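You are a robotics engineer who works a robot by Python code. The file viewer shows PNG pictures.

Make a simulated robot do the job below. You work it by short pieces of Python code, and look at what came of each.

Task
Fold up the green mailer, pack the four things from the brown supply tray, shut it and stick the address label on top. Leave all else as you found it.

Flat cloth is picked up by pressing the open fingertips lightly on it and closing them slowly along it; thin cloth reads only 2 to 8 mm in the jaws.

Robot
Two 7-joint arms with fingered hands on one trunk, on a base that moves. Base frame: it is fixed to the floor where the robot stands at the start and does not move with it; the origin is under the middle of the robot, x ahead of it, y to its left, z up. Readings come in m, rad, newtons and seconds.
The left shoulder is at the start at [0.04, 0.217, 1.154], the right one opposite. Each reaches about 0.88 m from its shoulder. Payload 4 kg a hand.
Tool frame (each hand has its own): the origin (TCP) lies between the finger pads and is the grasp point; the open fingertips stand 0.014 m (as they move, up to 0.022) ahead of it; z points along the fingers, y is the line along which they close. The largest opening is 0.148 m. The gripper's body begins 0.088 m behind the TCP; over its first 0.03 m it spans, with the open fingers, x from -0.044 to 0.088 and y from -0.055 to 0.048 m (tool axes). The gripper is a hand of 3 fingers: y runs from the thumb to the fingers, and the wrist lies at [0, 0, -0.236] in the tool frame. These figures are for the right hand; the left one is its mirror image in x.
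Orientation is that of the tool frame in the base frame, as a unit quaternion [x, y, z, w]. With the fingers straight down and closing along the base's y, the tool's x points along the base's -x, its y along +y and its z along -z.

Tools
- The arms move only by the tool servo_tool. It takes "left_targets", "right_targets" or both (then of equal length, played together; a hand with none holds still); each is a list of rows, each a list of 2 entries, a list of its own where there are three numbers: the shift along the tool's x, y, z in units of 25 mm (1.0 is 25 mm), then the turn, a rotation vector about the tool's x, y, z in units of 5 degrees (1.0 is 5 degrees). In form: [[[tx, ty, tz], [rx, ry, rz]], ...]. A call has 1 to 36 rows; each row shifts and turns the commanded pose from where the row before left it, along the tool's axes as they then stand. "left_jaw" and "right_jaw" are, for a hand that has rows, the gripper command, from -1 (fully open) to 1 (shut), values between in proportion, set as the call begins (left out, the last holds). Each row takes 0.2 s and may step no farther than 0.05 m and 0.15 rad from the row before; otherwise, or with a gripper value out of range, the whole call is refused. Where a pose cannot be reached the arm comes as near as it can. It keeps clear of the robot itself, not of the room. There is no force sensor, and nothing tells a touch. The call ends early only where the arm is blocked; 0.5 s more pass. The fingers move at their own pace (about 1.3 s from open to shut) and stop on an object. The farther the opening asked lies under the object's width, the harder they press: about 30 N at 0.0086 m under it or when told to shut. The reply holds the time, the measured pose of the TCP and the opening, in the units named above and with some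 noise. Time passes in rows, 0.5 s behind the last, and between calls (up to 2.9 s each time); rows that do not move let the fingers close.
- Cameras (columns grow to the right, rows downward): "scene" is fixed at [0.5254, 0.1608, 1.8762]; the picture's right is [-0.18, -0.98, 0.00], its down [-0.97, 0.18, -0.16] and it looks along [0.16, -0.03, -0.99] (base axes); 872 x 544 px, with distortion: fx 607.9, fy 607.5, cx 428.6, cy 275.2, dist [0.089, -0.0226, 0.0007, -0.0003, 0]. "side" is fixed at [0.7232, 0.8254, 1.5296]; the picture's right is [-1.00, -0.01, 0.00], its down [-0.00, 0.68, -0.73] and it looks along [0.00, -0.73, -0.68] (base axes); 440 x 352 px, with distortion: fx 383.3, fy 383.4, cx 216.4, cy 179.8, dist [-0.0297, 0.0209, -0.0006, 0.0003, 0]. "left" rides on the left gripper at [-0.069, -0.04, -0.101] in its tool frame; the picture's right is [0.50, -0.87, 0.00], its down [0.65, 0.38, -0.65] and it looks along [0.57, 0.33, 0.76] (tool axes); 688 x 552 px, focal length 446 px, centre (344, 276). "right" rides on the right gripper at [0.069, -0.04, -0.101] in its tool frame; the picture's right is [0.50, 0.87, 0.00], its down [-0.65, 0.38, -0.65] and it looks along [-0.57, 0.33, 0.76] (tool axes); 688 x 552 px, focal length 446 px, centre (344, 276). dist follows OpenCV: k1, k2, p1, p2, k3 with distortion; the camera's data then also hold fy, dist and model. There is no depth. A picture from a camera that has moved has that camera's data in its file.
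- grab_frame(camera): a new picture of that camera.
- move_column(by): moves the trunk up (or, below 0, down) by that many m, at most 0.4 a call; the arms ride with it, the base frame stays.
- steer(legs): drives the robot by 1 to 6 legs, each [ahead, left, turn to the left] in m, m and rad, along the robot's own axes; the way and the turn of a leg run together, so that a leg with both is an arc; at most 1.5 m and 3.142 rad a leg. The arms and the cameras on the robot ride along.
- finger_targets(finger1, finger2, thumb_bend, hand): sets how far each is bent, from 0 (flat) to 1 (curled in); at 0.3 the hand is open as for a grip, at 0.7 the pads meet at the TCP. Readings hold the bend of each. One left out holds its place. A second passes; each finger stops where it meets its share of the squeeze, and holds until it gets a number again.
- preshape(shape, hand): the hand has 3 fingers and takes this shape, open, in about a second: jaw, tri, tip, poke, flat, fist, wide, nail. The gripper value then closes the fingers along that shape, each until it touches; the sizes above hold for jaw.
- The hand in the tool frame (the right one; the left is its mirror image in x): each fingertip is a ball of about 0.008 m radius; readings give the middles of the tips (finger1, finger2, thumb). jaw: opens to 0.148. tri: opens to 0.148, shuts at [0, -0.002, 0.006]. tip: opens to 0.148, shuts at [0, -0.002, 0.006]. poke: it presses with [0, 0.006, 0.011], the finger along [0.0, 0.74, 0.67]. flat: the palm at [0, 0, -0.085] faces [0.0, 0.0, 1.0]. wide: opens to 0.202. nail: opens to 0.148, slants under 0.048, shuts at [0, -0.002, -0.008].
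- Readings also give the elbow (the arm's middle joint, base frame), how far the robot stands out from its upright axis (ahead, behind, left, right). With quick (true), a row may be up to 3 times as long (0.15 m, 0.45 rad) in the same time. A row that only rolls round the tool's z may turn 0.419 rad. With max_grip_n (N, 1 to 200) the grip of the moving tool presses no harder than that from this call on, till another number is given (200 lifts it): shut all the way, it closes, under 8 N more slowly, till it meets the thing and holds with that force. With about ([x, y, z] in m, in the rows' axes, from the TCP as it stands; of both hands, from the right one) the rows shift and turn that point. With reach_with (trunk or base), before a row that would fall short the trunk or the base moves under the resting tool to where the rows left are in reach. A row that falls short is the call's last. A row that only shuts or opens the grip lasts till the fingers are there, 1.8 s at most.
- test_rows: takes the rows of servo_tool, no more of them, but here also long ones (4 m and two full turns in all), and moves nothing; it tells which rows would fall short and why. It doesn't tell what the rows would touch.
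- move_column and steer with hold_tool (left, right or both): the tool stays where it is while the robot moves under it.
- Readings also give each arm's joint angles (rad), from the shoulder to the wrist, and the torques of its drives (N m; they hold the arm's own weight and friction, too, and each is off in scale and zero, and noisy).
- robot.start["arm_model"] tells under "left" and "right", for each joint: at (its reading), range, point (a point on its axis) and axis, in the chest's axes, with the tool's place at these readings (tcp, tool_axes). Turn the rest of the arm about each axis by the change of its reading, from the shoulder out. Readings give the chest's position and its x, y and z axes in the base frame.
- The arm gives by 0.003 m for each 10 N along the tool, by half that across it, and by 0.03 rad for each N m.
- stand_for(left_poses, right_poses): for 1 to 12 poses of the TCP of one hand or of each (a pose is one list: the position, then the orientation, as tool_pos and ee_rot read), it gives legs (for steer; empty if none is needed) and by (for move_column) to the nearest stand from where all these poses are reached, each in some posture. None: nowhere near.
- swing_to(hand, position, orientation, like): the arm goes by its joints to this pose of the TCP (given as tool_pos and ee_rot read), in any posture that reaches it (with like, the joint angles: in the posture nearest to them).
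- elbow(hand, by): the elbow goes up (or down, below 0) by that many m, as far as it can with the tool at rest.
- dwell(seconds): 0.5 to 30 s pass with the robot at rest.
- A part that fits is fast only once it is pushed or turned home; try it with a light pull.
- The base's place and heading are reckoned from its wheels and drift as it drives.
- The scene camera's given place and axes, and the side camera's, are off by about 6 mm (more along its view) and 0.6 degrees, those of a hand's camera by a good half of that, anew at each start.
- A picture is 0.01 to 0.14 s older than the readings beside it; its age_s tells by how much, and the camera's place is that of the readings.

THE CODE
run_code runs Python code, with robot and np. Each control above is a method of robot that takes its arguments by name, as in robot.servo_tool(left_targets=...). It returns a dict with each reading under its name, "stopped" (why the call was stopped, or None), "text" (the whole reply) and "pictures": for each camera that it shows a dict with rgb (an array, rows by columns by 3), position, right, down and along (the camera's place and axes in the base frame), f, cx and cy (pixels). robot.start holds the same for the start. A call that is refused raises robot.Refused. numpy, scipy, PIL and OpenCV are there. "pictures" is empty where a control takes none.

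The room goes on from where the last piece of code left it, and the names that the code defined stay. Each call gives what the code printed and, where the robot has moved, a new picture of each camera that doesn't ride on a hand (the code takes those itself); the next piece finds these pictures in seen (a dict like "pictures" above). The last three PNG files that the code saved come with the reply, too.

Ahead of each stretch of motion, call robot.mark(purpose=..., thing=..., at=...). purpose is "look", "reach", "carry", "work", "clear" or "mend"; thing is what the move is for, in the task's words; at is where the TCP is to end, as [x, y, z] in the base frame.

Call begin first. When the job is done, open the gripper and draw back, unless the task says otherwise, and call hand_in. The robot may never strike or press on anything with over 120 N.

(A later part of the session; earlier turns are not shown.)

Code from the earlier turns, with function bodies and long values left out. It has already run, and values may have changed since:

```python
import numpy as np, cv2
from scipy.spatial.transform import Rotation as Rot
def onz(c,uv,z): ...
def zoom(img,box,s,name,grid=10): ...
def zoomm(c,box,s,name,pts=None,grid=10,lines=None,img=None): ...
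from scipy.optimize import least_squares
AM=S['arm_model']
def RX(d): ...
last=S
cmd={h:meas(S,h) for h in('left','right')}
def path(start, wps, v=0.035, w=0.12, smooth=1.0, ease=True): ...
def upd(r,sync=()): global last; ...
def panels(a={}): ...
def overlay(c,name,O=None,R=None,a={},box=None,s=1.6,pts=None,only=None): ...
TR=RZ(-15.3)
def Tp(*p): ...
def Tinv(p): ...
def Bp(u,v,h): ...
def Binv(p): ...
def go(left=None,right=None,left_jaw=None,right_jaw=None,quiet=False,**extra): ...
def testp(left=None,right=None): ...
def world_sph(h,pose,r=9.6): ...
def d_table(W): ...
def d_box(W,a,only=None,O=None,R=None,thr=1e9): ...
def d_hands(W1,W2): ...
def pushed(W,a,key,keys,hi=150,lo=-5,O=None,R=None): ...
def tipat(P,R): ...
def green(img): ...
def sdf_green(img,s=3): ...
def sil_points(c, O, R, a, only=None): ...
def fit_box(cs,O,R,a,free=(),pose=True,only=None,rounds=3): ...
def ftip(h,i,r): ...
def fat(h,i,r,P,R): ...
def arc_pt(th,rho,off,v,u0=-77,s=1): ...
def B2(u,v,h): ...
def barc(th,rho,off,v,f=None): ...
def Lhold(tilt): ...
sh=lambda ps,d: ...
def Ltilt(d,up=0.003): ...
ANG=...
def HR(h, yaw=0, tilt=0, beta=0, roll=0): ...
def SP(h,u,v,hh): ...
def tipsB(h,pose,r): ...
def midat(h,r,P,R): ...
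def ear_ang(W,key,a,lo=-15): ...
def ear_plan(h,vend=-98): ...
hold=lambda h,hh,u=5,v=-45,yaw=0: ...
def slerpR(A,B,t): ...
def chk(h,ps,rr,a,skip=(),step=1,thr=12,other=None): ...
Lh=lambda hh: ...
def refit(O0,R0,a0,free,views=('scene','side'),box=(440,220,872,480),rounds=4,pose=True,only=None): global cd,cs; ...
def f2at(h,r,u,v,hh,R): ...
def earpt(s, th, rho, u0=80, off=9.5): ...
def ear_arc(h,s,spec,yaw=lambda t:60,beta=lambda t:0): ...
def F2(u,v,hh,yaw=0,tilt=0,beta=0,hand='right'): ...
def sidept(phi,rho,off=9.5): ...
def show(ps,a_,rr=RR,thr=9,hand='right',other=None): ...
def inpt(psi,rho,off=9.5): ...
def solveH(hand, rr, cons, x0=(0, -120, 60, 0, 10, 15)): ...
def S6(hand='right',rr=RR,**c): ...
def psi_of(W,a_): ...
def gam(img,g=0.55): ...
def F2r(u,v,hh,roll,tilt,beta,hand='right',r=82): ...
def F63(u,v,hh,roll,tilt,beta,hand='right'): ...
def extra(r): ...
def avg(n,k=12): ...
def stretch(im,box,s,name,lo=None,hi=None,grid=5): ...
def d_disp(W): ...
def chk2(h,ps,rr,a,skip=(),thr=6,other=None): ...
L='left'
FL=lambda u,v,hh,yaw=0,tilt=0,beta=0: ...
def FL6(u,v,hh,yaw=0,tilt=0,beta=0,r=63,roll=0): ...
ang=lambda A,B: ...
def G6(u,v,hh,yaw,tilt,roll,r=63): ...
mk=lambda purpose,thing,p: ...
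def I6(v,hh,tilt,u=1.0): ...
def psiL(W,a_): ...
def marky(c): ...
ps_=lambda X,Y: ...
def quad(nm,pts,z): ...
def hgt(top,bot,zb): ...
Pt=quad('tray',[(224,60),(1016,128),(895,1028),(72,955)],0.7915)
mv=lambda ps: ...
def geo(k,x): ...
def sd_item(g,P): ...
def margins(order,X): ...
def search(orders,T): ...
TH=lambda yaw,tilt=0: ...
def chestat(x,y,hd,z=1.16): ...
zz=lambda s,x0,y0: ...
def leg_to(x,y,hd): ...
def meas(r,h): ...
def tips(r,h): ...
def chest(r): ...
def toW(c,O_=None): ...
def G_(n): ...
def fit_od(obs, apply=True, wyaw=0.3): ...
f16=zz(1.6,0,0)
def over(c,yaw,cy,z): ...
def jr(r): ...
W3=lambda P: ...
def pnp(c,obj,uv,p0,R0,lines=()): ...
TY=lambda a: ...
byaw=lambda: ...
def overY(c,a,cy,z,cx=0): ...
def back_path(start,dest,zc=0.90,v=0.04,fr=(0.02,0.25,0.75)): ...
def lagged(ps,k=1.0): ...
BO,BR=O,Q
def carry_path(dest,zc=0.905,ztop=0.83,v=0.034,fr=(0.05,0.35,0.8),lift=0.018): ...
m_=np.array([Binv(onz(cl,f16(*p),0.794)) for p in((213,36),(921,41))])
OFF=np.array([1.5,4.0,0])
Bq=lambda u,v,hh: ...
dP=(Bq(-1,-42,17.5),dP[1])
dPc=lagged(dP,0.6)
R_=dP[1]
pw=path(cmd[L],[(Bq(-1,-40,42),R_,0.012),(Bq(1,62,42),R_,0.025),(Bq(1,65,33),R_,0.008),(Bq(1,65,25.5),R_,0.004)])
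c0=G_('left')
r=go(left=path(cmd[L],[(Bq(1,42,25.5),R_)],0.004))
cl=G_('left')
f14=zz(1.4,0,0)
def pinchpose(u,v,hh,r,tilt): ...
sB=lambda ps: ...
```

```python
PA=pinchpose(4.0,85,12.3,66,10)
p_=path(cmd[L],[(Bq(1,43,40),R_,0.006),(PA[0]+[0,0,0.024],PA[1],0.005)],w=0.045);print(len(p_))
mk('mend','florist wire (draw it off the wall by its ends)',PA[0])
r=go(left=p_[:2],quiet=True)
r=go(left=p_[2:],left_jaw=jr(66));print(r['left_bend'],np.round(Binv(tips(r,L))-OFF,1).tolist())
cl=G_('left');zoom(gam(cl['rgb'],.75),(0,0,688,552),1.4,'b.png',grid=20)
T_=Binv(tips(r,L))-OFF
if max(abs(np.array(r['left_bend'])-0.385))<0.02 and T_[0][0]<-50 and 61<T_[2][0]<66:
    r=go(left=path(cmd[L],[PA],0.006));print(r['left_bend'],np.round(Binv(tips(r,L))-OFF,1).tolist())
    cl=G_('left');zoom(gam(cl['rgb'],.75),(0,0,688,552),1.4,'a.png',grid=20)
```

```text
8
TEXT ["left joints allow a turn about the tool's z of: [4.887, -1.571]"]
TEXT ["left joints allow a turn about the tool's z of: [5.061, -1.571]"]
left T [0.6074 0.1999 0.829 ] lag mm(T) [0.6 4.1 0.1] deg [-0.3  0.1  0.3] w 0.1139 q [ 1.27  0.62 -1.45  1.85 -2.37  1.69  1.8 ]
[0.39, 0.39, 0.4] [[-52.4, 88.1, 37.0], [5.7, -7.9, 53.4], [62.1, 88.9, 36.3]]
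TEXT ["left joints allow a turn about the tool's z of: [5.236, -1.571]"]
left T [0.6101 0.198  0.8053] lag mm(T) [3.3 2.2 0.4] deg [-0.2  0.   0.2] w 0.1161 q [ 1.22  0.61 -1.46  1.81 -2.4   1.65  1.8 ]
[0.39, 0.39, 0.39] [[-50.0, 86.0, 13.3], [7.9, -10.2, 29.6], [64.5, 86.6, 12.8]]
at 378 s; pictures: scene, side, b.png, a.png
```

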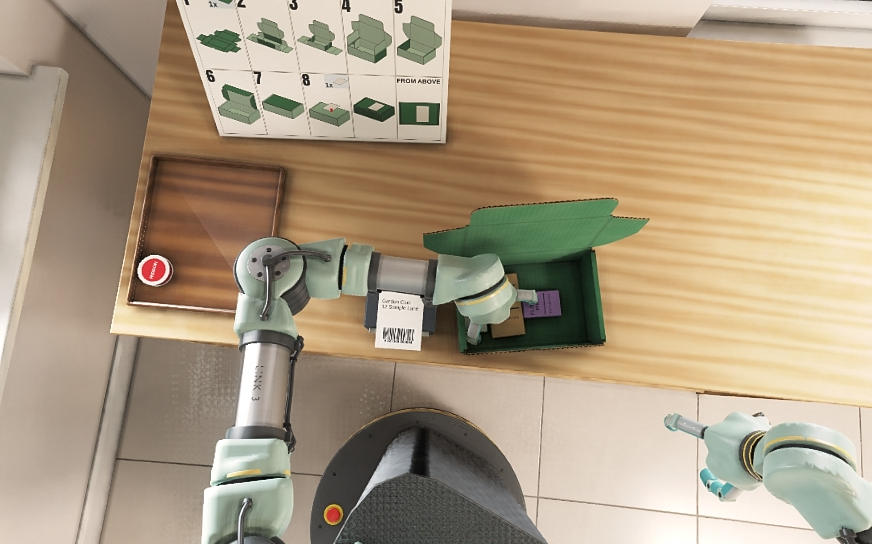

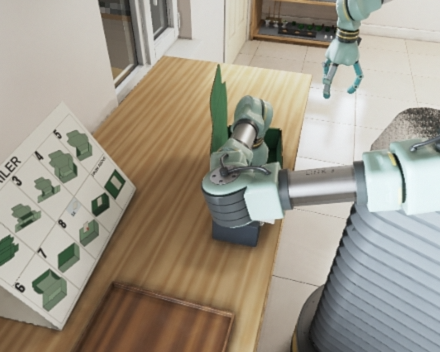

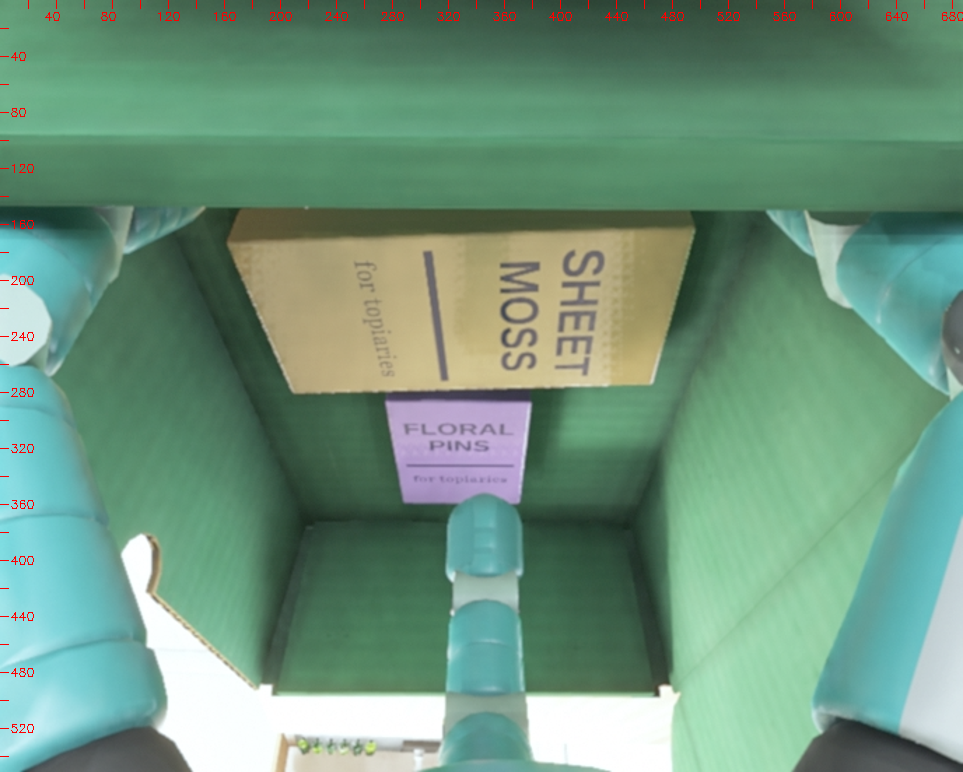

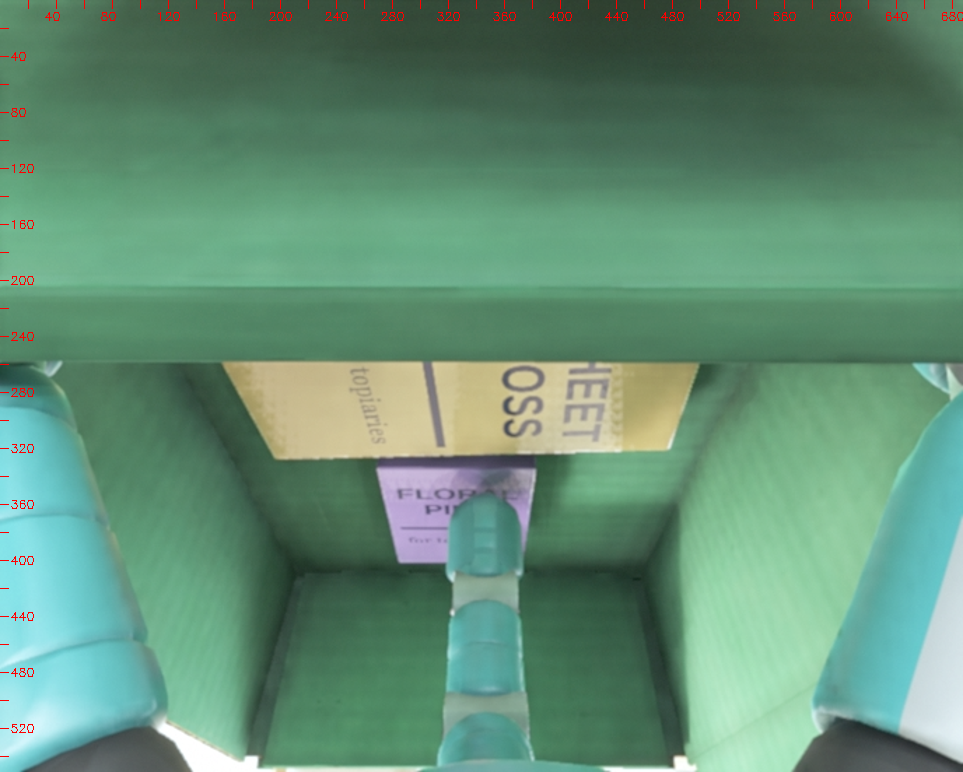

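```python
PA2=(PA[0]+BR@[-0.0015,0,-0.0008],PA[1])
r=go(left=[PA2]*3,left_jaw=jr(52),max_grip_n=8);print(r['left_bend'],np.round(Binv(tips(r,L))-OFF,1).tolist())
PB=(PA2[0]+BR@[0,-0.011,0],PA[1])
r=go(left=path(cmd[L],[PB],0.003));print(r['left_bend'],np.round(Binv(tips(r,L))-OFF,1).tolist())
r=go(left=[PB]*2,left_jaw=jr(65));print(r['left_bend'],np.round(Binv(tips(r,L))-OFF,1).tolist())
cl=G_('left');zoom(gam(cl['rgb'],.75),(0,0,688,552),1.4,'a.png',grid=20)
```

```text
TEXT ["left joints allow a turn about the tool's z of: [5.236, -1.571]"]
left T [0.6076 0.198  0.8041] lag mm(T) [ 2.3  2.4 -0. ] deg [-0.3  0.1  0.1] w 0.0936 q [ 1.22  0.61 -1.46  1.82 -2.4   1.65  1.81]
[0.42, 0.51, 0.43] [[-49.1, 80.5, 12.7], [5.8, 10.7, 24.7], [57.4, 83.8, 11.8]]
TEXT ["left joints allow a turn about the tool's z of: [5.236, -1.571]"]
left T [0.6104 0.1873 0.8045] lag mm(T) [3.4 2.6 0.4] deg [-0.2  0.3  0.1] w 0.0927 q [ 1.23  0.58 -1.46  1.79 -2.4   1.65  1.81]
[0.41, 0.51, 0.44] [[-46.7, 73.4, 12.5], [6.9, -0.3, 25.0], [59.4, 73.5, 12.8]]
TEXT ["left joints allow a turn about the tool's z of: [5.236, -1.571]"]
left T [0.6084 0.187  0.8044] lag mm(T) [1.4 2.3 0.3] deg [-0.1  0.4  0.2] w 0.1166 q [ 1.23  0.58 -1.46  1.79 -2.4   1.65  1.8 ]
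[0.37, 0.44, 0.39] [[-56.0, 76.7, 12.0], [3.6, -11.3, 26.2], [56.4, 73.2, 12.3]]
at 384 s; pictures: scene, side, a.png
```

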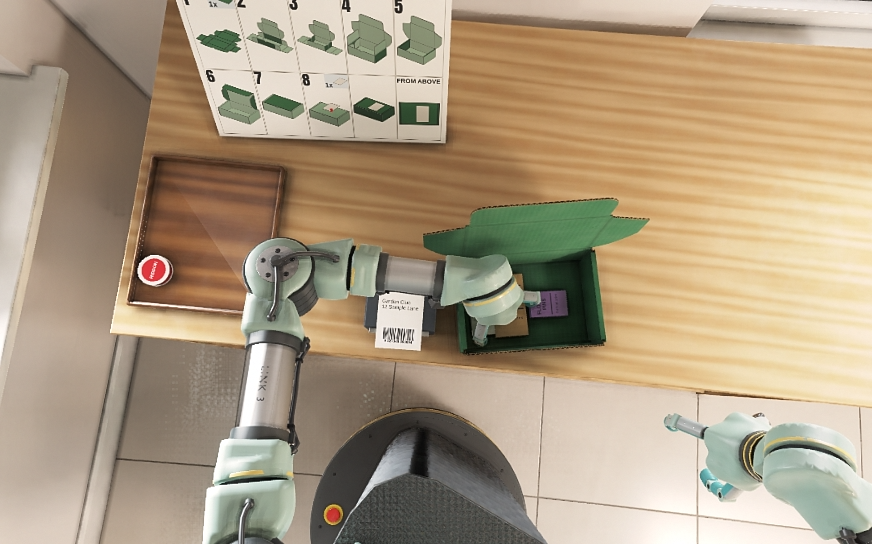

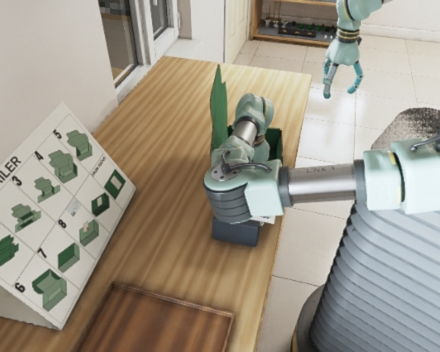

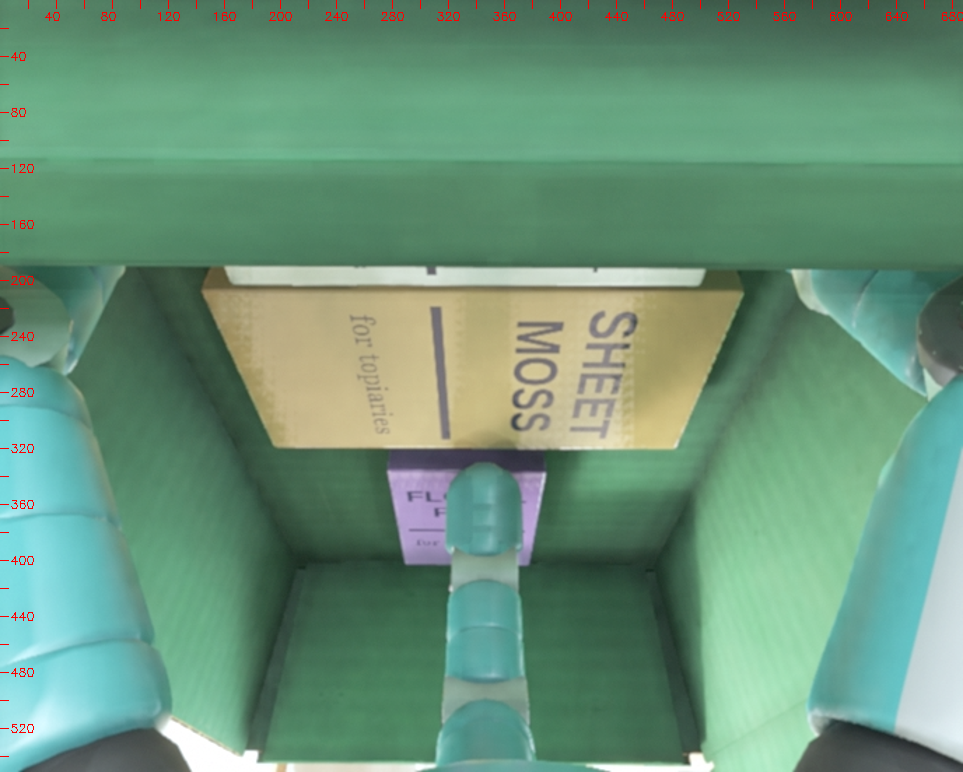

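```python
mk('clear','florist wire',Bq(0,45,60))
r=go(left=path(cmd[L],[(PB[0]+[0,0,0.012],PB[1],0.006),(Bq(1,44,56),R_,0.012)],w=0.06));print(r['left_bend'],np.round(Binv(tips(r,L))-OFF,1).tolist())
cl=G_('left');overlay({**cl,'rgb':gam(cl['rgb'],.75)},'b.png',BO+BR@OFF/1000,BR,ANG,s=1.4,only=['floor','iR','rR'])
RIB=Tp(0.6147,0.7962,0.7965);gR=(Tp(0.6147,0.7885,0.832),TY(-60))
pb=path(cmd[L],[(Bq(-3,46,104),R_,0.025),(Bq(-10,100,122),R_,0.04),(Bp(-14,215,122),slerpR(R_,gR[1],0.3),0.04),(Tp(0.595,0.68,0.89),gR[1],0.04),(gR[0]+Tp(0,-0.01,0.02),gR[1],0.025),(*gR,0.015)],smooth=1.5)
chk2(L,pb,66,ANG,thr=6);print(len(pb),testp(left=pb))
```

```text
TEXT ["left joints allow a turn about the tool's z of: [4.887, -1.571]"]
left T [0.6065 0.1872 0.8373] lag mm(T) [1.2 1.3 0.3] deg [-0.1  0.   0.4] w 0.1045 q [ 1.37  0.49 -1.54  1.71 -2.34  1.85  1.74]
[0.38, 0.44, 0.42] [[-55.8, 78.0, 49.9], [3.7, -10.5, 50.7], [52.2, 74.5, 50.7]]
dispenser 27
22 every row is in reach
at 385 s; pictures: scene, side, b.png
```

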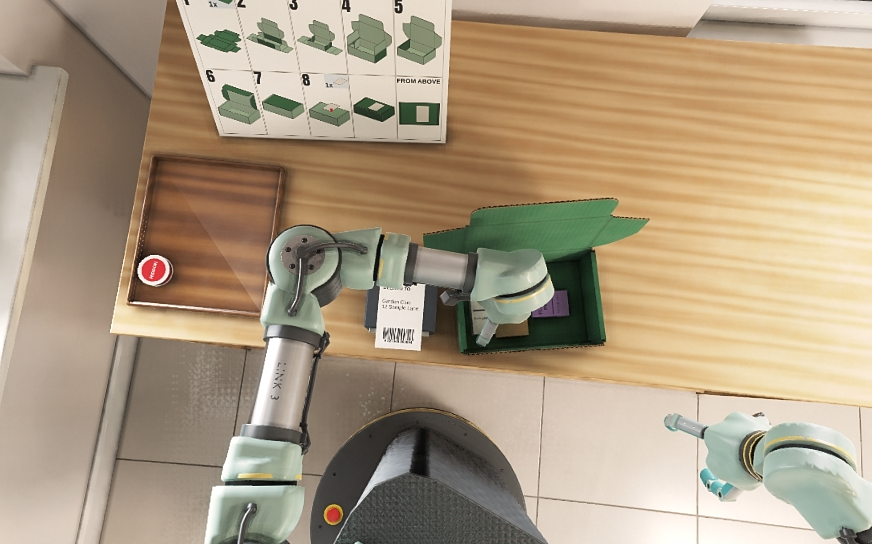

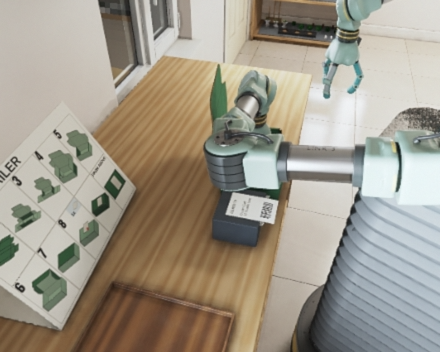

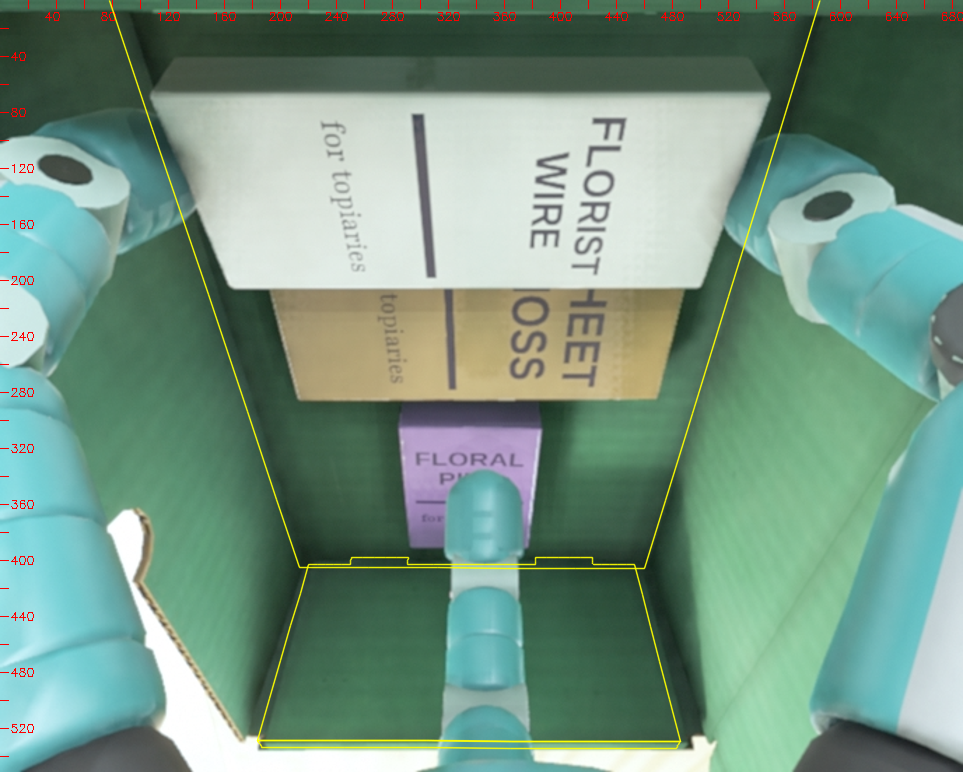

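```python
hx,hy=47.2,19.6
pW,RW=pnp(cl,[(-hx,hy,0),(hx,hy,0),(hx,-hy,0),(-hx,-hy,0)],np.array([f14(152,94),f14(770,94),f14(701,288),f14(230,288)]),Bq(-2,72,52),BR)
print(np.round(Binv(pW)-OFF,1),np.round(np.degrees(Rot.from_matrix(BR.T@RW).as_rotvec()),1))
print('moss',[np.round(Binv(onz(cl,f14(*p),0.794))-OFF)[:2].tolist() for p in((298,400),(658,399))],'pins',[np.round(Binv(onz(cl,f14(*p),0.794))-OFF)[:2].tolist() for p in((399,429),(542,429),(409,547))])
p_,R1=meas(last,L);inW=R1.T@(pW-p_)
Rn=PB[1];print('flat again?',np.round(np.degrees(Rot.from_matrix(BR.T@Rn@R1.T@RW).as_rotvec()),1))
dW=(Bq(2,75,12.7)-Rn@inW,Rn);print(np.round(Binv(dW[0])-OFF,1),np.round(Binv(PB[0])-OFF,1))
```

```text
T [0.5998 0.218  0.8337] rot(T) deg [9.6 1.  9.2] res [-0.3 -0.3  0.1 -0.  -0.4  0.1  0.7  0.3]
[ 0.7 76.5 52.7] [9.6 0.2 0.1]
moss [[-53.0, -6.0], [59.0, -6.0]] pins [[-23.0, -19.0], [24.0, -19.0], [-24.0, -84.0]]
flat again? [-0.3  0.1 -0.3]
[ 3.5 44.7 21.6] [ 2.5 42.5 23.1]
at 385 s; pictures: none, as the robot has not moved
```

```python
dWc=(dW[0]-BR@[0.0015,0.0015,0.0003],Rn)
mk('mend','florist wire (set it back flat)',dW[0])
r=go(left=path(cmd[L],[(dWc[0]+[0,0,0.016],Rn,0.008),(*dWc,0.004)],w=0.05));print(r['left_bend'],np.round(Binv(tips(r,L))-OFF,1).tolist(),np.round(Binv(meas(r,L)[0])-OFF,1))
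r=upd(robot.finger_targets(finger1=0.35,finger2=0.42,thumb_bend=0.37,hand='left'));print(r['left_bend'],np.round(Binv(tips(r,L))-OFF,1).tolist())
r=upd(robot.dwell(seconds=0.5));print(r['left_bend'],np.round(Binv(tips(r,L))-OFF,1).tolist())
```

```text
TEXT ["left joints allow a turn about the tool's z of: [5.236, -1.571]"]
left T [0.6086 0.1881 0.8024] lag mm(T) [2.1 2.8 0.1] deg [0.  0.3 0.2] w 0.1045 q [ 1.22  0.58 -1.46  1.78 -2.4   1.65  1.8 ]
[0.38, 0.44, 0.42] [[-53.6, 77.1, 9.7], [5.7, -10.1, 25.3], [54.4, 73.5, 10.7]] [ 4.5 45.6 21.4]
[0.37, 0.42, 0.39] [[-54.9, 77.4, 10.5], [5.7, -13.8, 26.4], [62.5, 77.4, 10.1]]
[0.37, 0.42, 0.38] [[-54.9, 77.4, 10.5], [5.7, -13.8, 26.4], [64.7, 78.6, 9.2]]
at 389 s; pictures: scene, side
```

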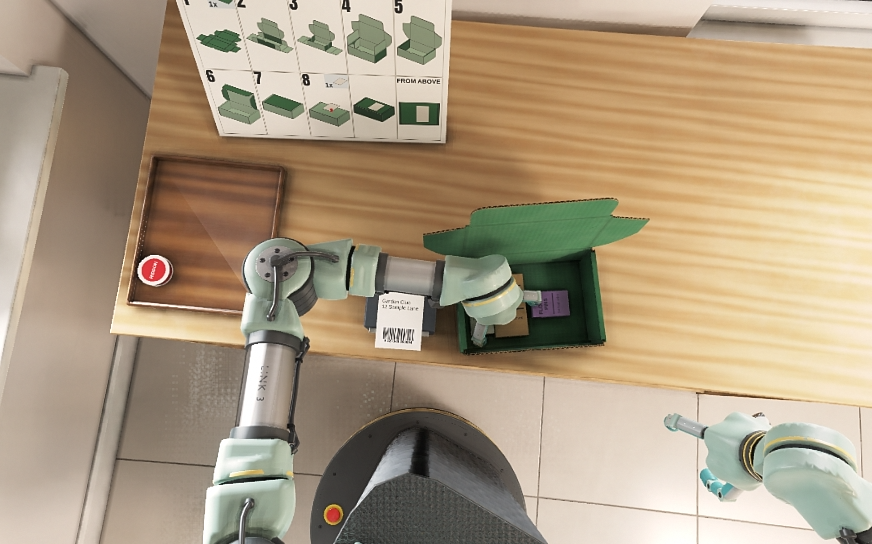

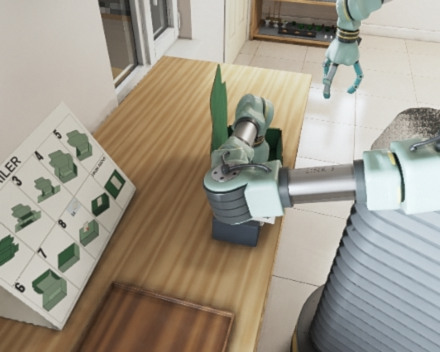

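```python
mk('clear','florist wire',Bq(0,45,60))
r=go(left=path(cmd[L],[(dWc[0]+BR@[-0.003,0,0.005],Rn,0.004),(dWc[0]+BR@[-0.003,0,0.016],Rn,0.006),(Bq(-1,44,58),R_,0.012)],w=0.06));print(r['left_bend'],np.round(Binv(tips(r,L))-OFF,1).tolist())
cl=G_('left');overlay({**cl,'rgb':gam(cl['rgb'],.75)},'b.png',BO+BR@OFF/1000,BR,ANG,s=1.4,only=['floor','iR','rR'])
```

```text
TEXT ["left joints allow a turn about the tool's z of: [4.887, -1.571]"]
left T [0.6048 0.1861 0.8394] lag mm(T) [1.5 0.6 0.4] deg [-0.3 -0.   0.1] w 0.1079 q [ 1.38  0.49 -1.54  1.72 -2.35  1.86  1.75]
[0.35, 0.42, 0.38] [[-62.6, 80.7, 52.7], [1.3, -14.8, 52.7], [60.5, 79.0, 51.9]]
at 391 s; pictures: scene, side, b.png
```

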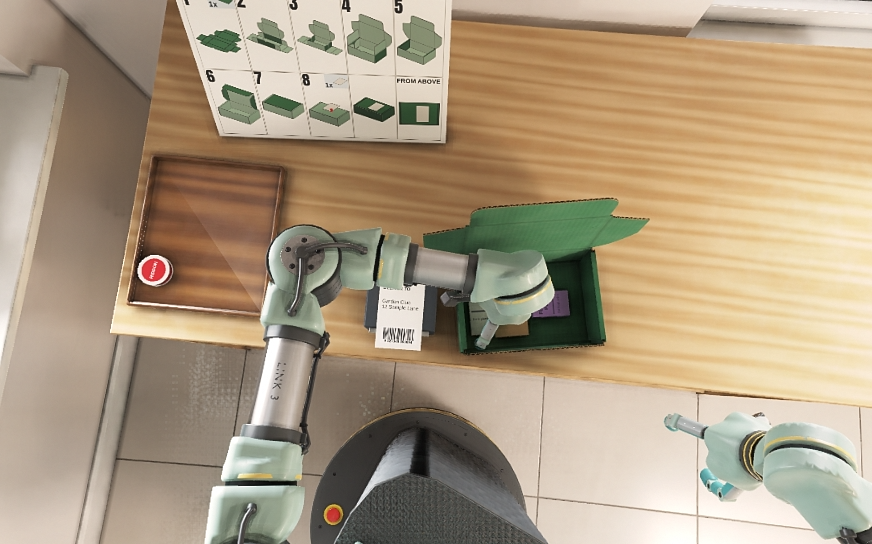

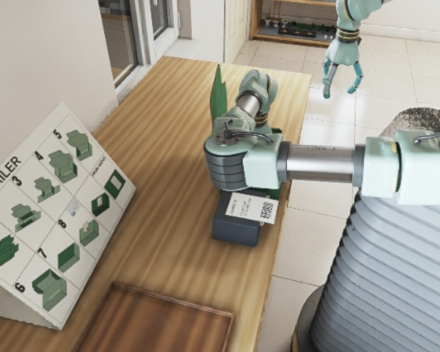

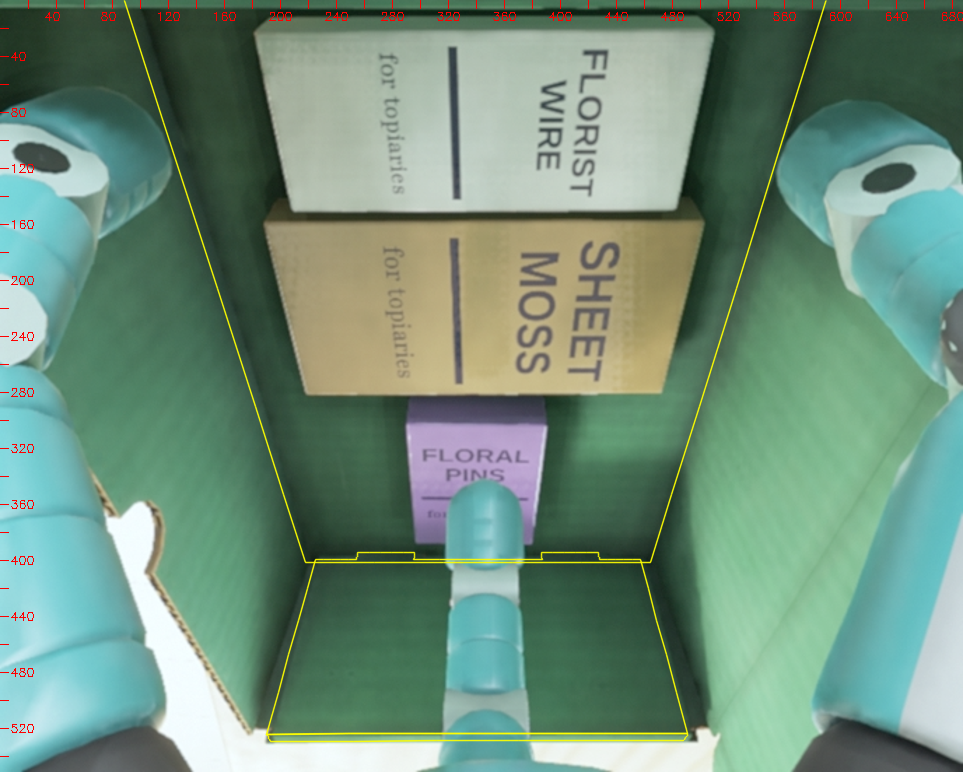

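```python
print('wire',[np.round(Binv(onz(cl,f14(*p),0.7935))-OFF)[:2].tolist() for p in((255,32),(713,30),(676,212),(290,212))])
pb=path(cmd[L],[(Bq(-2,46,104),R_,0.025),(Bq(-10,100,122),R_,0.04),(Bp(-14,215,122),slerpR(R_,gR[1],0.3),0.04),(Tp(0.595,0.68,0.89),gR[1],0.04),(gR[0]+Tp(0,-0.01,0.02),gR[1],0.025),(*gR,0.015)],smooth=1.5)
chk2(L,pb[:8],(72,60,68),ANG,thr=4);chk2(L,pb[8:],82,ANG,thr=15);print(np.round(Binv(pb[7][0])))
mk('reach','ribbon',gR[0]-[0,0,0.03])
r=go(left=pb[:8],quiet=True);r=go(left=pb[8:],left_jaw=jr(46));print(r['left_bend'])
cl=avg('left',4);cl['rgb']=cl['rgb'].astype(np.uint8);t=np.linspace(0,2*np.pi,40)
zoomm(cl,(0,0,688,552),1.6,'a.png',grid=20,lines=[RIB+0.028*np.c_[np.cos(t),np.sin(t),0*t],np.array(W3(list(Pt)+[Pt[0]]))])
```

```text
wire [[-46.0, 94.0], [49.0, 94.0], [50.0, 54.0], [-47.0, 54.0]]
dispenser 30
dispenser 27
[ -3. 257. 120.]
TEXT ["left joints allow a turn about the tool's z of: [4.887, -1.92]"]
TEXT ["left joints allow a turn about the tool's z of: [3.316, -2.618]"]
left T [0.6142 0.7898 0.83  ] lag mm(T) [-0.5  1.3 -2. ] deg [-0.2  0.2  0.1] w 0.0758 q [ 1.32  1.75 -1.66  1.56 -1.94  1.47  0.32]
[0.5, 0.5, 0.5]
at 398 s; pictures: scene, side, a.png
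```

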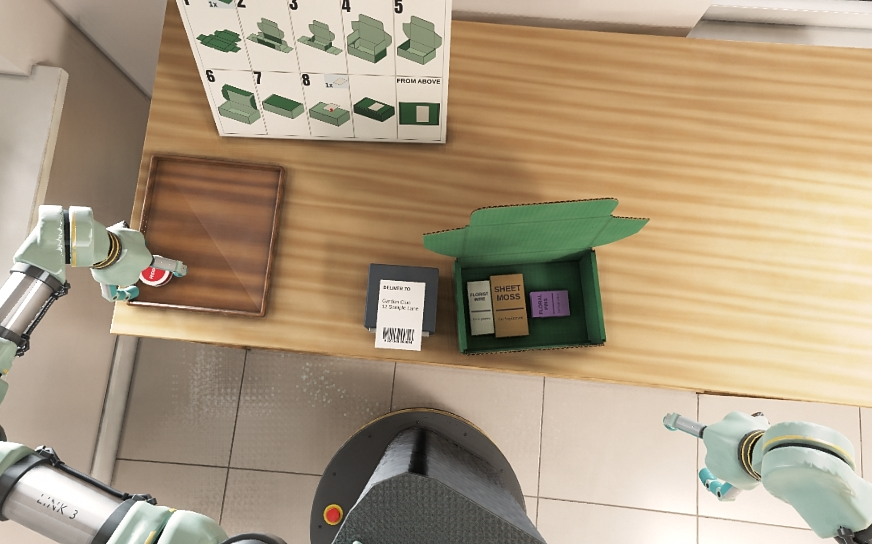

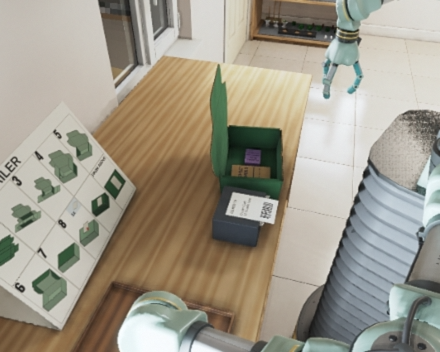

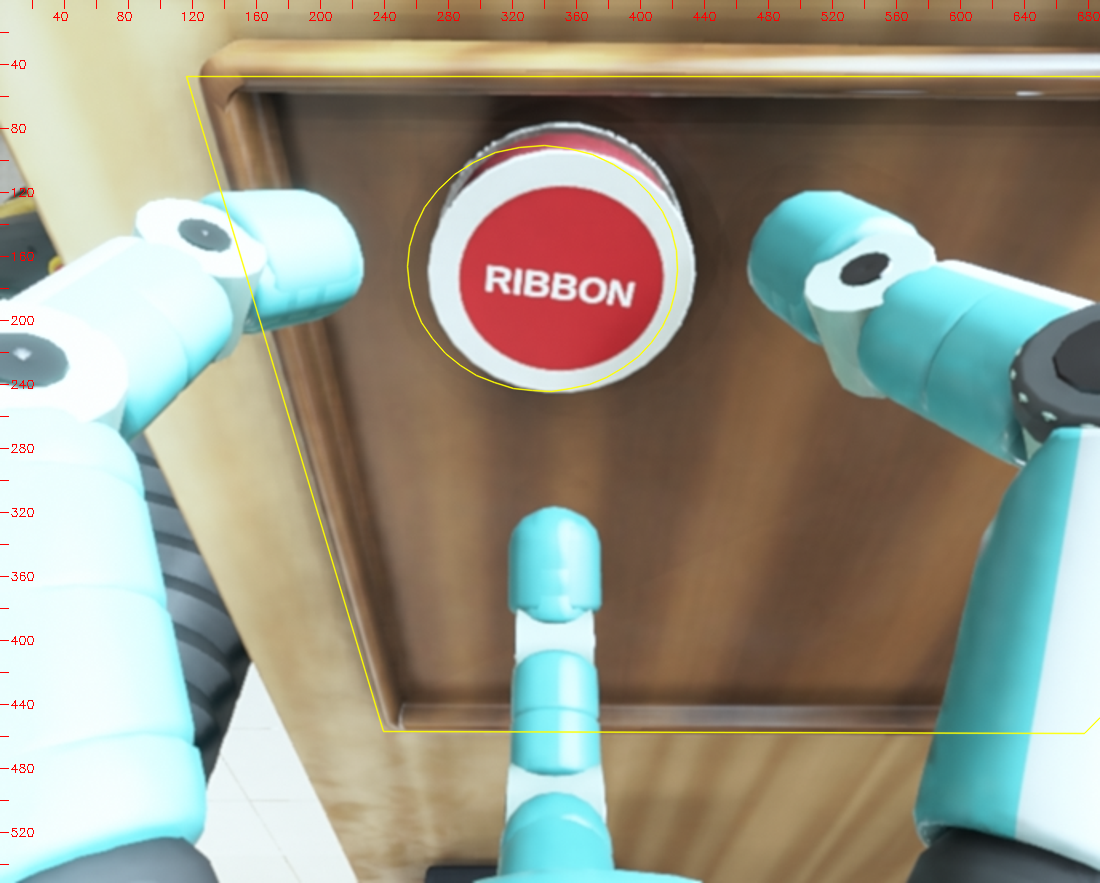

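```python
rb=np.array([Tinv(onz(cl,f16(*p),0.7965)) for p in((429,275),(696,268),(563,149),(562,392))]);so=least_squares(lambda x:np.linalg.norm(rb[:,:2]-x[:2],axis=1)-x[2],[0.615,0.798,0.028]);print(so.x,np.round(Tinv(onz(cl,f16(560,85),0.793)),4))
cR=so.x[:2]
gR=(Tp(cR[0],cR[1]-0.006,0.8017),TY(-60));gc=(gR[0]-Tp(0.0005,0.0013,-0.001),gR[1])
print(np.round([Tinv(gR[0]+gR[1]@ftip(L,i,46)) for i in range(3)],4).tolist())
r=go(left=path(cmd[L],[(gc[0]+[0,0,0.016],gc[1],0.008),(*gc,0.005)]));print(np.round(tips(r,L)@TR,4).tolist(),np.round(Tinv(meas(r,L)[0]-gR[0])*1000,1))
dz=meas(r,L)[0][2]
if 0.8<dz<0.804:
    r=go(left=[gc]*4,left_jaw=jr(24),max_grip_n=10);print(r['left_bend'],r['left_fingertips'],r['time'])
    c0=G_('left');zoom(c0['rgb'],(100,0,560,400),1.5,'b.png',grid=20)
    mk('carry','ribbon',Bq(0,24,31))
    r=go(left=path(cmd[L],[(gc[0]+[0,0,0.018],gc[1])],0.007));print(r['left_bend'],r['left_fingertips'])
cl=G_('left');zoom(cl['rgb'],(0,0,688,552),1.5,'a.png',grid=20)
```

```text
[0.6188 0.7958 0.0278] [0.618  0.8336 0.793 ]
[[0.5789, 0.8128, 0.7957], [0.6188, 0.7438, 0.7957], [0.6586, 0.8128, 0.7957]]
TEXT ["left joints allow a turn about the tool's z of: [3.316, -2.618]"]
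left T [0.6195 0.7896 0.8009] lag mm(T) [ 1.2  1.1 -1.8] deg [-0.2  0.2  0.1] w 0.0758 q [ 1.29  1.7  -1.72  1.52 -1.88  1.35  0.36]
[[0.581, 0.8117, 0.7954], [0.6203, 0.7445, 0.7954], [0.6605, 0.8132, 0.7949]] [ 0.7 -0.2 -0.8]
TEXT ["left joints allow a turn about the tool's z of: [3.316, -2.618]"]
left T [0.6195 0.7895 0.8008] lag mm(T) [ 1.2  1.  -1.9] deg [-0.2  0.2  0.1] w 0.0513 q [ 1.29  1.7  -1.73  1.52 -1.88  1.35  0.36]
[0.56, 0.58, 0.56] [[-0.0285, 0.0169, 0.0057], [0.0264, 0.0152, 0.0053], [-0.0005, -0.0323, 0.005]] 400.9
TEXT ["left joints allow a turn about the tool's z of: [3.316, -2.618]"]
left T [0.6213 0.7903 0.8194] lag mm(T) [ 3.1  1.8 -1.3] deg [-0.2  0.1  0.1] w 0.0513 q [ 1.33  1.72 -1.7   1.53 -1.92  1.43  0.33]
[0.56, 0.58, 0.56] [[-0.0285, 0.0169, 0.0057], [0.0264, 0.0152, 0.0053], [-0.0005, -0.0323, 0.005]]
at 402 s; pictures: scene, side, b.png, a.png
```

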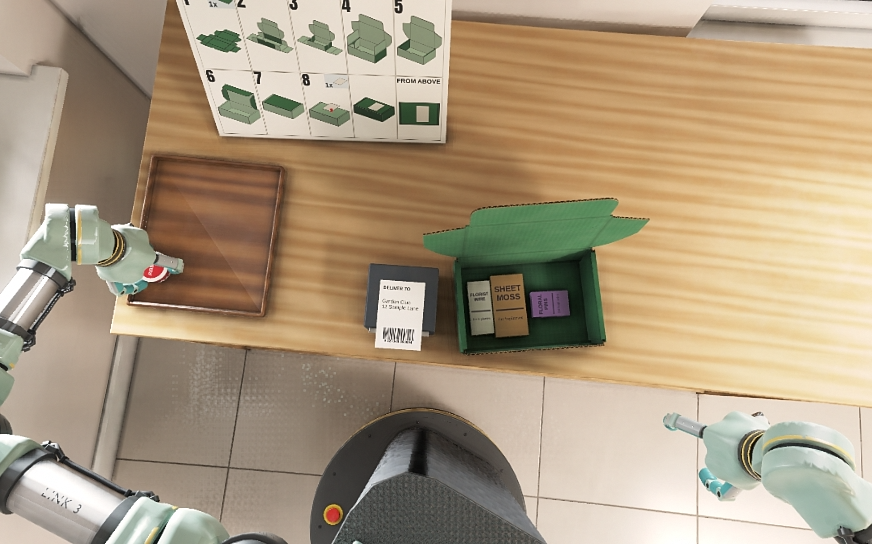

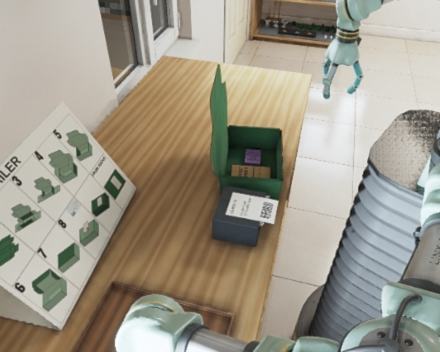

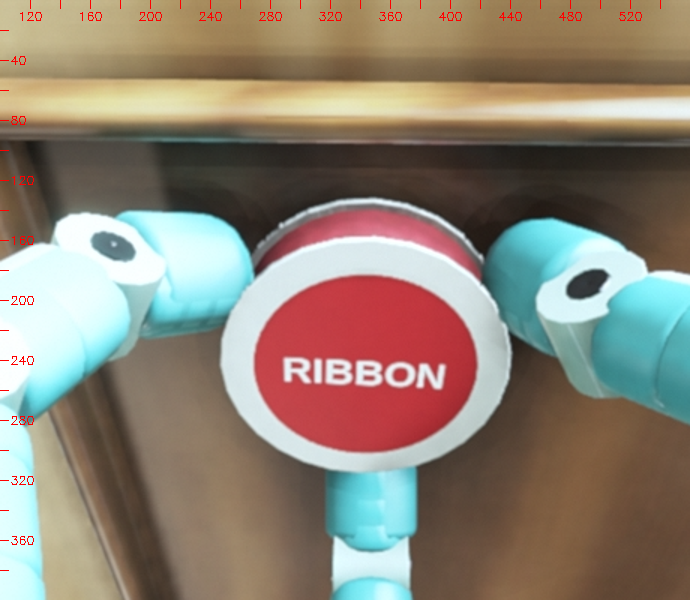

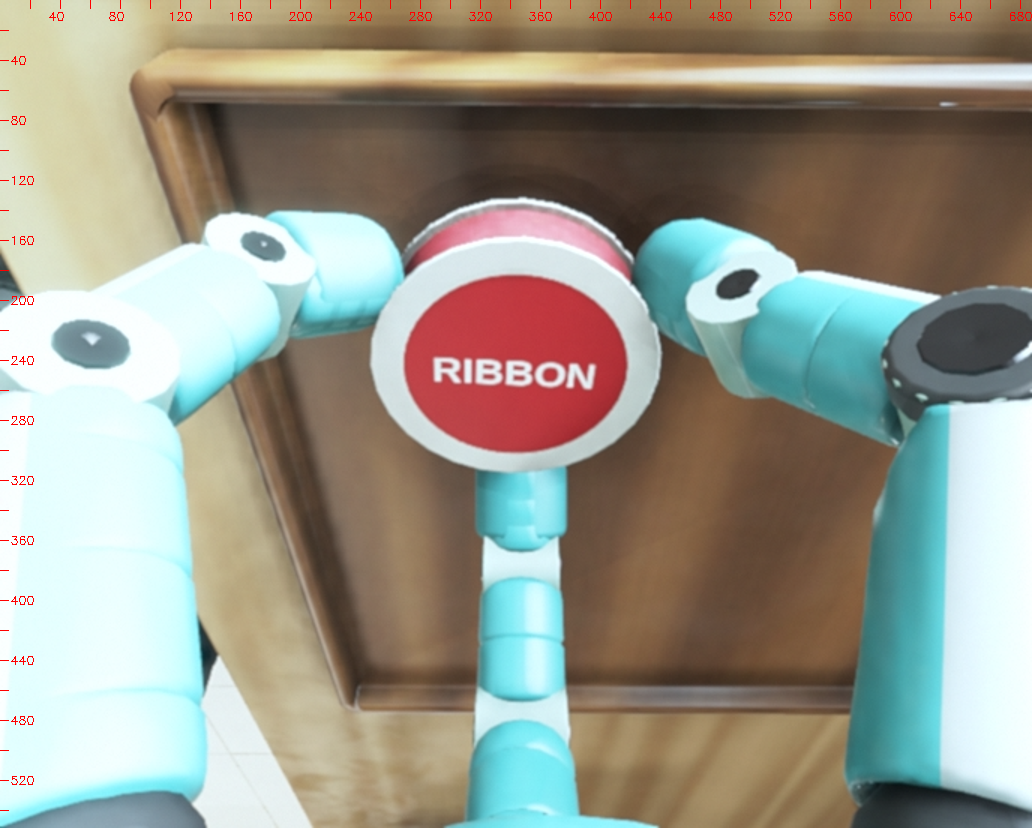

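```python
dR=(Bq(2,24,30.3),R_)
pc=carry_path((dR[0]-BR@[0.002,0.001,0],R_),ztop=dR[0][2]+0.016,fr=(0.05,0.4,0.85),lift=0);chk2(L,pc,33,ANG,thr=8);print(len(pc),testp(left=pc))
mk('carry','ribbon',dR[0])
r=go(left=pc);print(r['left_bend'],np.round(Binv(meas(r,L)[0])-OFF,1))
c0=G_('left');zoom(gam(c0['rgb'],.75),(0,0,688,552),1.2,'b.png',grid=20)
if abs(r['left_grip_width']-0.051)<0.004:
    d_=meas(last,L)[0]-cmd[L][0];dRc=(dR[0]-d_*[0.8,0.8,1]-[0,0,0.0003],R_)
    r=go(left=path(cmd[L],[dRc],0.005));print(np.round(Binv(meas(r,L)[0])-OFF,1))
    mk('clear','ribbon',dR[0]+[0,0,0.08])
    r=go(left=[dRc]*3,left_jaw=jr(44));print(r['left_bend'],np.round(Binv(tips(r,L))-OFF).tolist())
cl=G_('left');zoom(gam(cl['rgb'],.75),(0,0,688,552),1.4,'a.png',grid=20)
```

```text
dispenser 33
27 every row is in reach
TEXT ["left joints allow a turn about the tool's z of: [4.887, -1.571]"]
left T [0.6106 0.1672 0.827 ] lag mm(T) [ 2.9  2.2 -0.3] deg [-0.2 -0.3 -0.2] w 0.0505 q [ 1.38  0.43 -1.56  1.64 -2.33  1.83  1.74]
[0.57, 0.58, 0.56] [ 3.2 24.7 46. ]
TEXT ["left joints allow a turn about the tool's z of: [4.887, -1.571]"]
left T [0.6106 0.1676 0.8116] lag mm(T) [3.4 3.  0.3] deg [-0.2 -0.3 -0.2] w 0.0505 q [ 1.36  0.43 -1.57  1.63 -2.34  1.8   1.74]
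[ 3.3 25.1 30.6]
TEXT ["left joints allow a turn about the tool's z of: [4.887, -1.571]"]
left T [0.6104 0.168  0.812 ] lag mm(T) [3.2 3.4 0.7] deg [-0.3  0.2 -0. ] w 0.072 q [ 1.36  0.43 -1.57  1.62 -2.34  1.8   1.74]
[0.5, 0.51, 0.5] [[-35.0, 47.0, 25.0], [2.0, -18.0, 26.0], [41.0, 47.0, 23.0]]
at 413 s; pictures: scene, side, b.png, a.png
```

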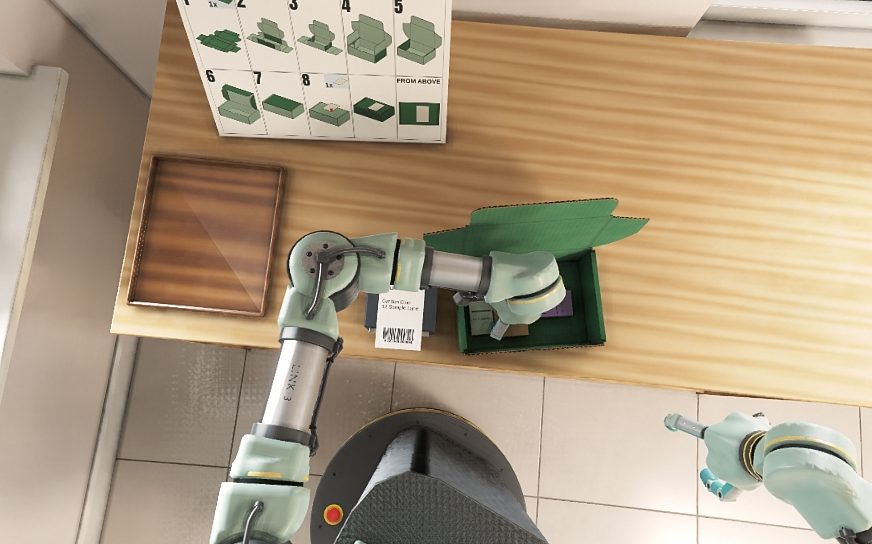

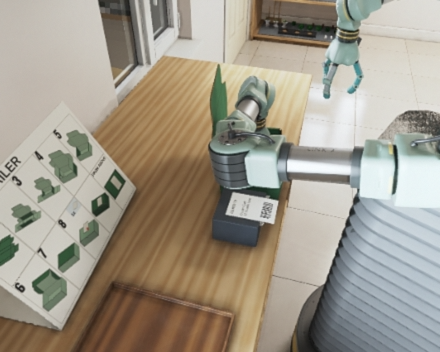

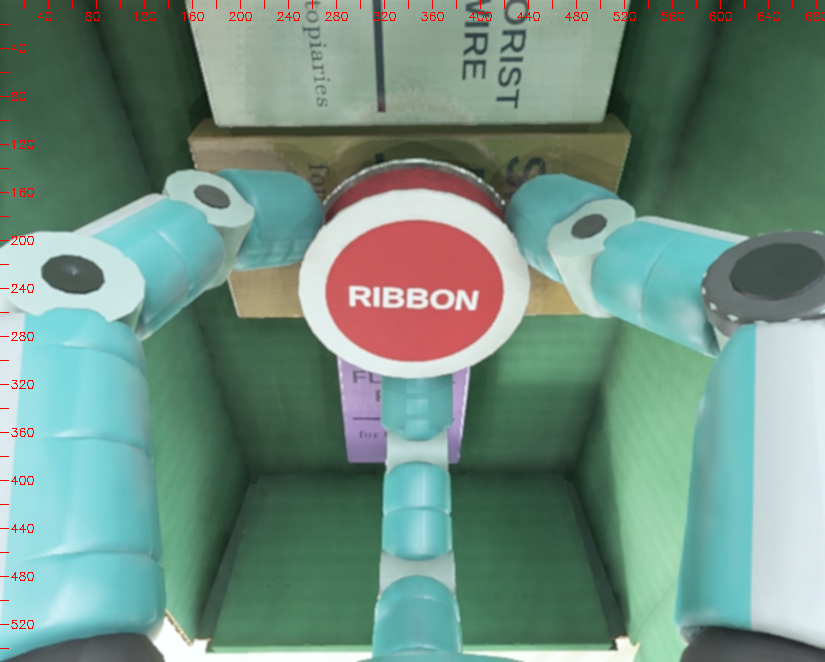

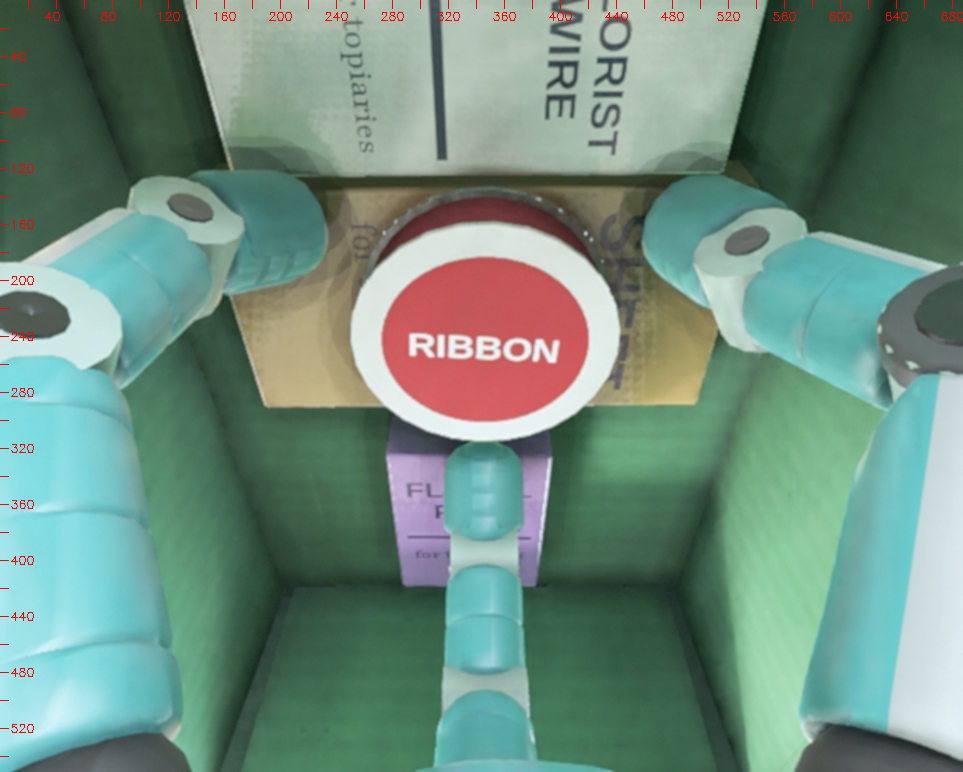

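```python
print(np.round(last['left_joint angles'],2),np.round(last['right_joint angles'],2),AM['right']['range'])
def pframe(key,a):
    M=panels(a)[key][0];return BO+BR@M[:3,3],BR@M[:3,:3]
def ppoint(key,a,uf,vf,n=0):
    o,R=pframe(key,a);return o+R@np.array([uf,vf,n])/1000
def wingpose(hn,th,al,B,gam_=76,s=104,d=47,back=0,yoff=2,obl=0):
    sg=1 if hn=='left' else -1;k='wL' if sg>0 else 'wR';a={**ANG,'B':B,'lid':al+90-B,k:th}
    o,R=pframe(k,a);P=ppoint(k,a,150+s,sg*(107+d));g=np.radians(gam_)
    z=-(R@np.array([np.sin(g),sg*np.cos(g),0]));y=R[:,2]
    if obl: Ro=Rot.from_rotvec(np.cross(y,z)*np.radians(obl)).as_matrix();z=Ro@z;y=Ro@y
    return (P-z*(6+back)/1000+y*yoff/1000,np.c_[np.cross(y,z),y,z]),a
for hn in('left','right'):
  for th,al,B in((0,-6,83.5),(50,0,85),(100,4,87),(100,25,89),(100,48,89)):
    ps,a_=wingpose(hn,th,al,B);W=world_sph(hn,ps,8)
    print(hn,th,al,np.round(Binv(ps[0])),np.round(BR.T@ps[1][:,2],2),np.round(BR.T@ps[1][:,1],2),d_box(W,a_,thr=16),d_disp(W))
```

```text
[ 1.36  0.43 -1.57  1.62 -2.34  1.8   1.74] [ 1.94  0.84 -1.95  2.01  2.25 -1.65 -1.02] [[-1.15192, 2.96706], [-0.40143, 2.56563], [-2.56563, 2.56563], [0.03491, 2.51327], [-2.86234, 2.86234], [-2.86234, 2.86234], [-3.00197, 3.00197]]
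left 0 -6 [ 95. 155. 182.] [-0.1  -0.24 -0.96] [-0.99  0.    0.1 ] {'wL': (-4.7, 'f2d')} 93
left 50 0 [ 45. 137. 183.] [ 0.19 -0.16 -0.97] [-0.64 -0.77 -0.  ] {'wL': (-4.8, 'f2d')} 94
left 100 4 [ 26.  97. 179.] [ 0.31  0.04 -0.95] [ 0.17 -0.98  0.01] {'lid': (7.1, 'f2m'), 'T': (5.7, 'f2m'), 'wL': (-4.8, 'f2d')} 103
left 100 25 [-11.  97. 153.] [ 0.63  0.04 -0.78] [ 0.16 -0.98  0.07] {'lid': (6.6, 'f2m'), 'T': (5.2, 'f2m'), 'wL': (-4.7, 'f2d')} 83
left 100 48 [-35.  97. 111.] [ 0.88  0.04 -0.47] [ 0.12 -0.98  0.13] {'lid': (6.1, 'f2m'), 'T': (4.8, 'f2m'), 'wL': (-4.6, 'f2d')} 53
right 0 -6 [  95. -155.  182.] [-0.1   0.24 -0.96] [-0.99  0.    0.1 ] {'wR': (-4.7, 'f2d')} 303
right 50 0 [  45. -137.  183.] [ 0.19  0.16 -0.97] [-0.64  0.77 -0.  ] {'wR': (-4.8, 'f2d')} 284
right 100 4 [ 26. -97. 179.] [ 0.31 -0.04 -0.95] [0.17 0.98 0.01] {'lid': (7.1, 'f2m'), 'T': (5.7, 'f2m'), 'wR': (-4.8, 'f1d')} 252
right 100 25 [-11. -97. 153.] [ 0.63 -0.04 -0.78] [0.16 0.98 0.07] {'lid': (6.6, 'f2m'), 'T': (5.2, 'f2m'), 'wR': (-4.7, 'f2d')} 241
right 100 48 [-35. -97. 111.] [ 0.88 -0.04 -0.47] [0.12 0.98 0.13] {'lid': (6.1, 'f2m'), 'T': (4.8, 'f2m'), 'wR': (-4.6, 'f2d')} 231
at 413 s; pictures: none, as the robot has not moved
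```

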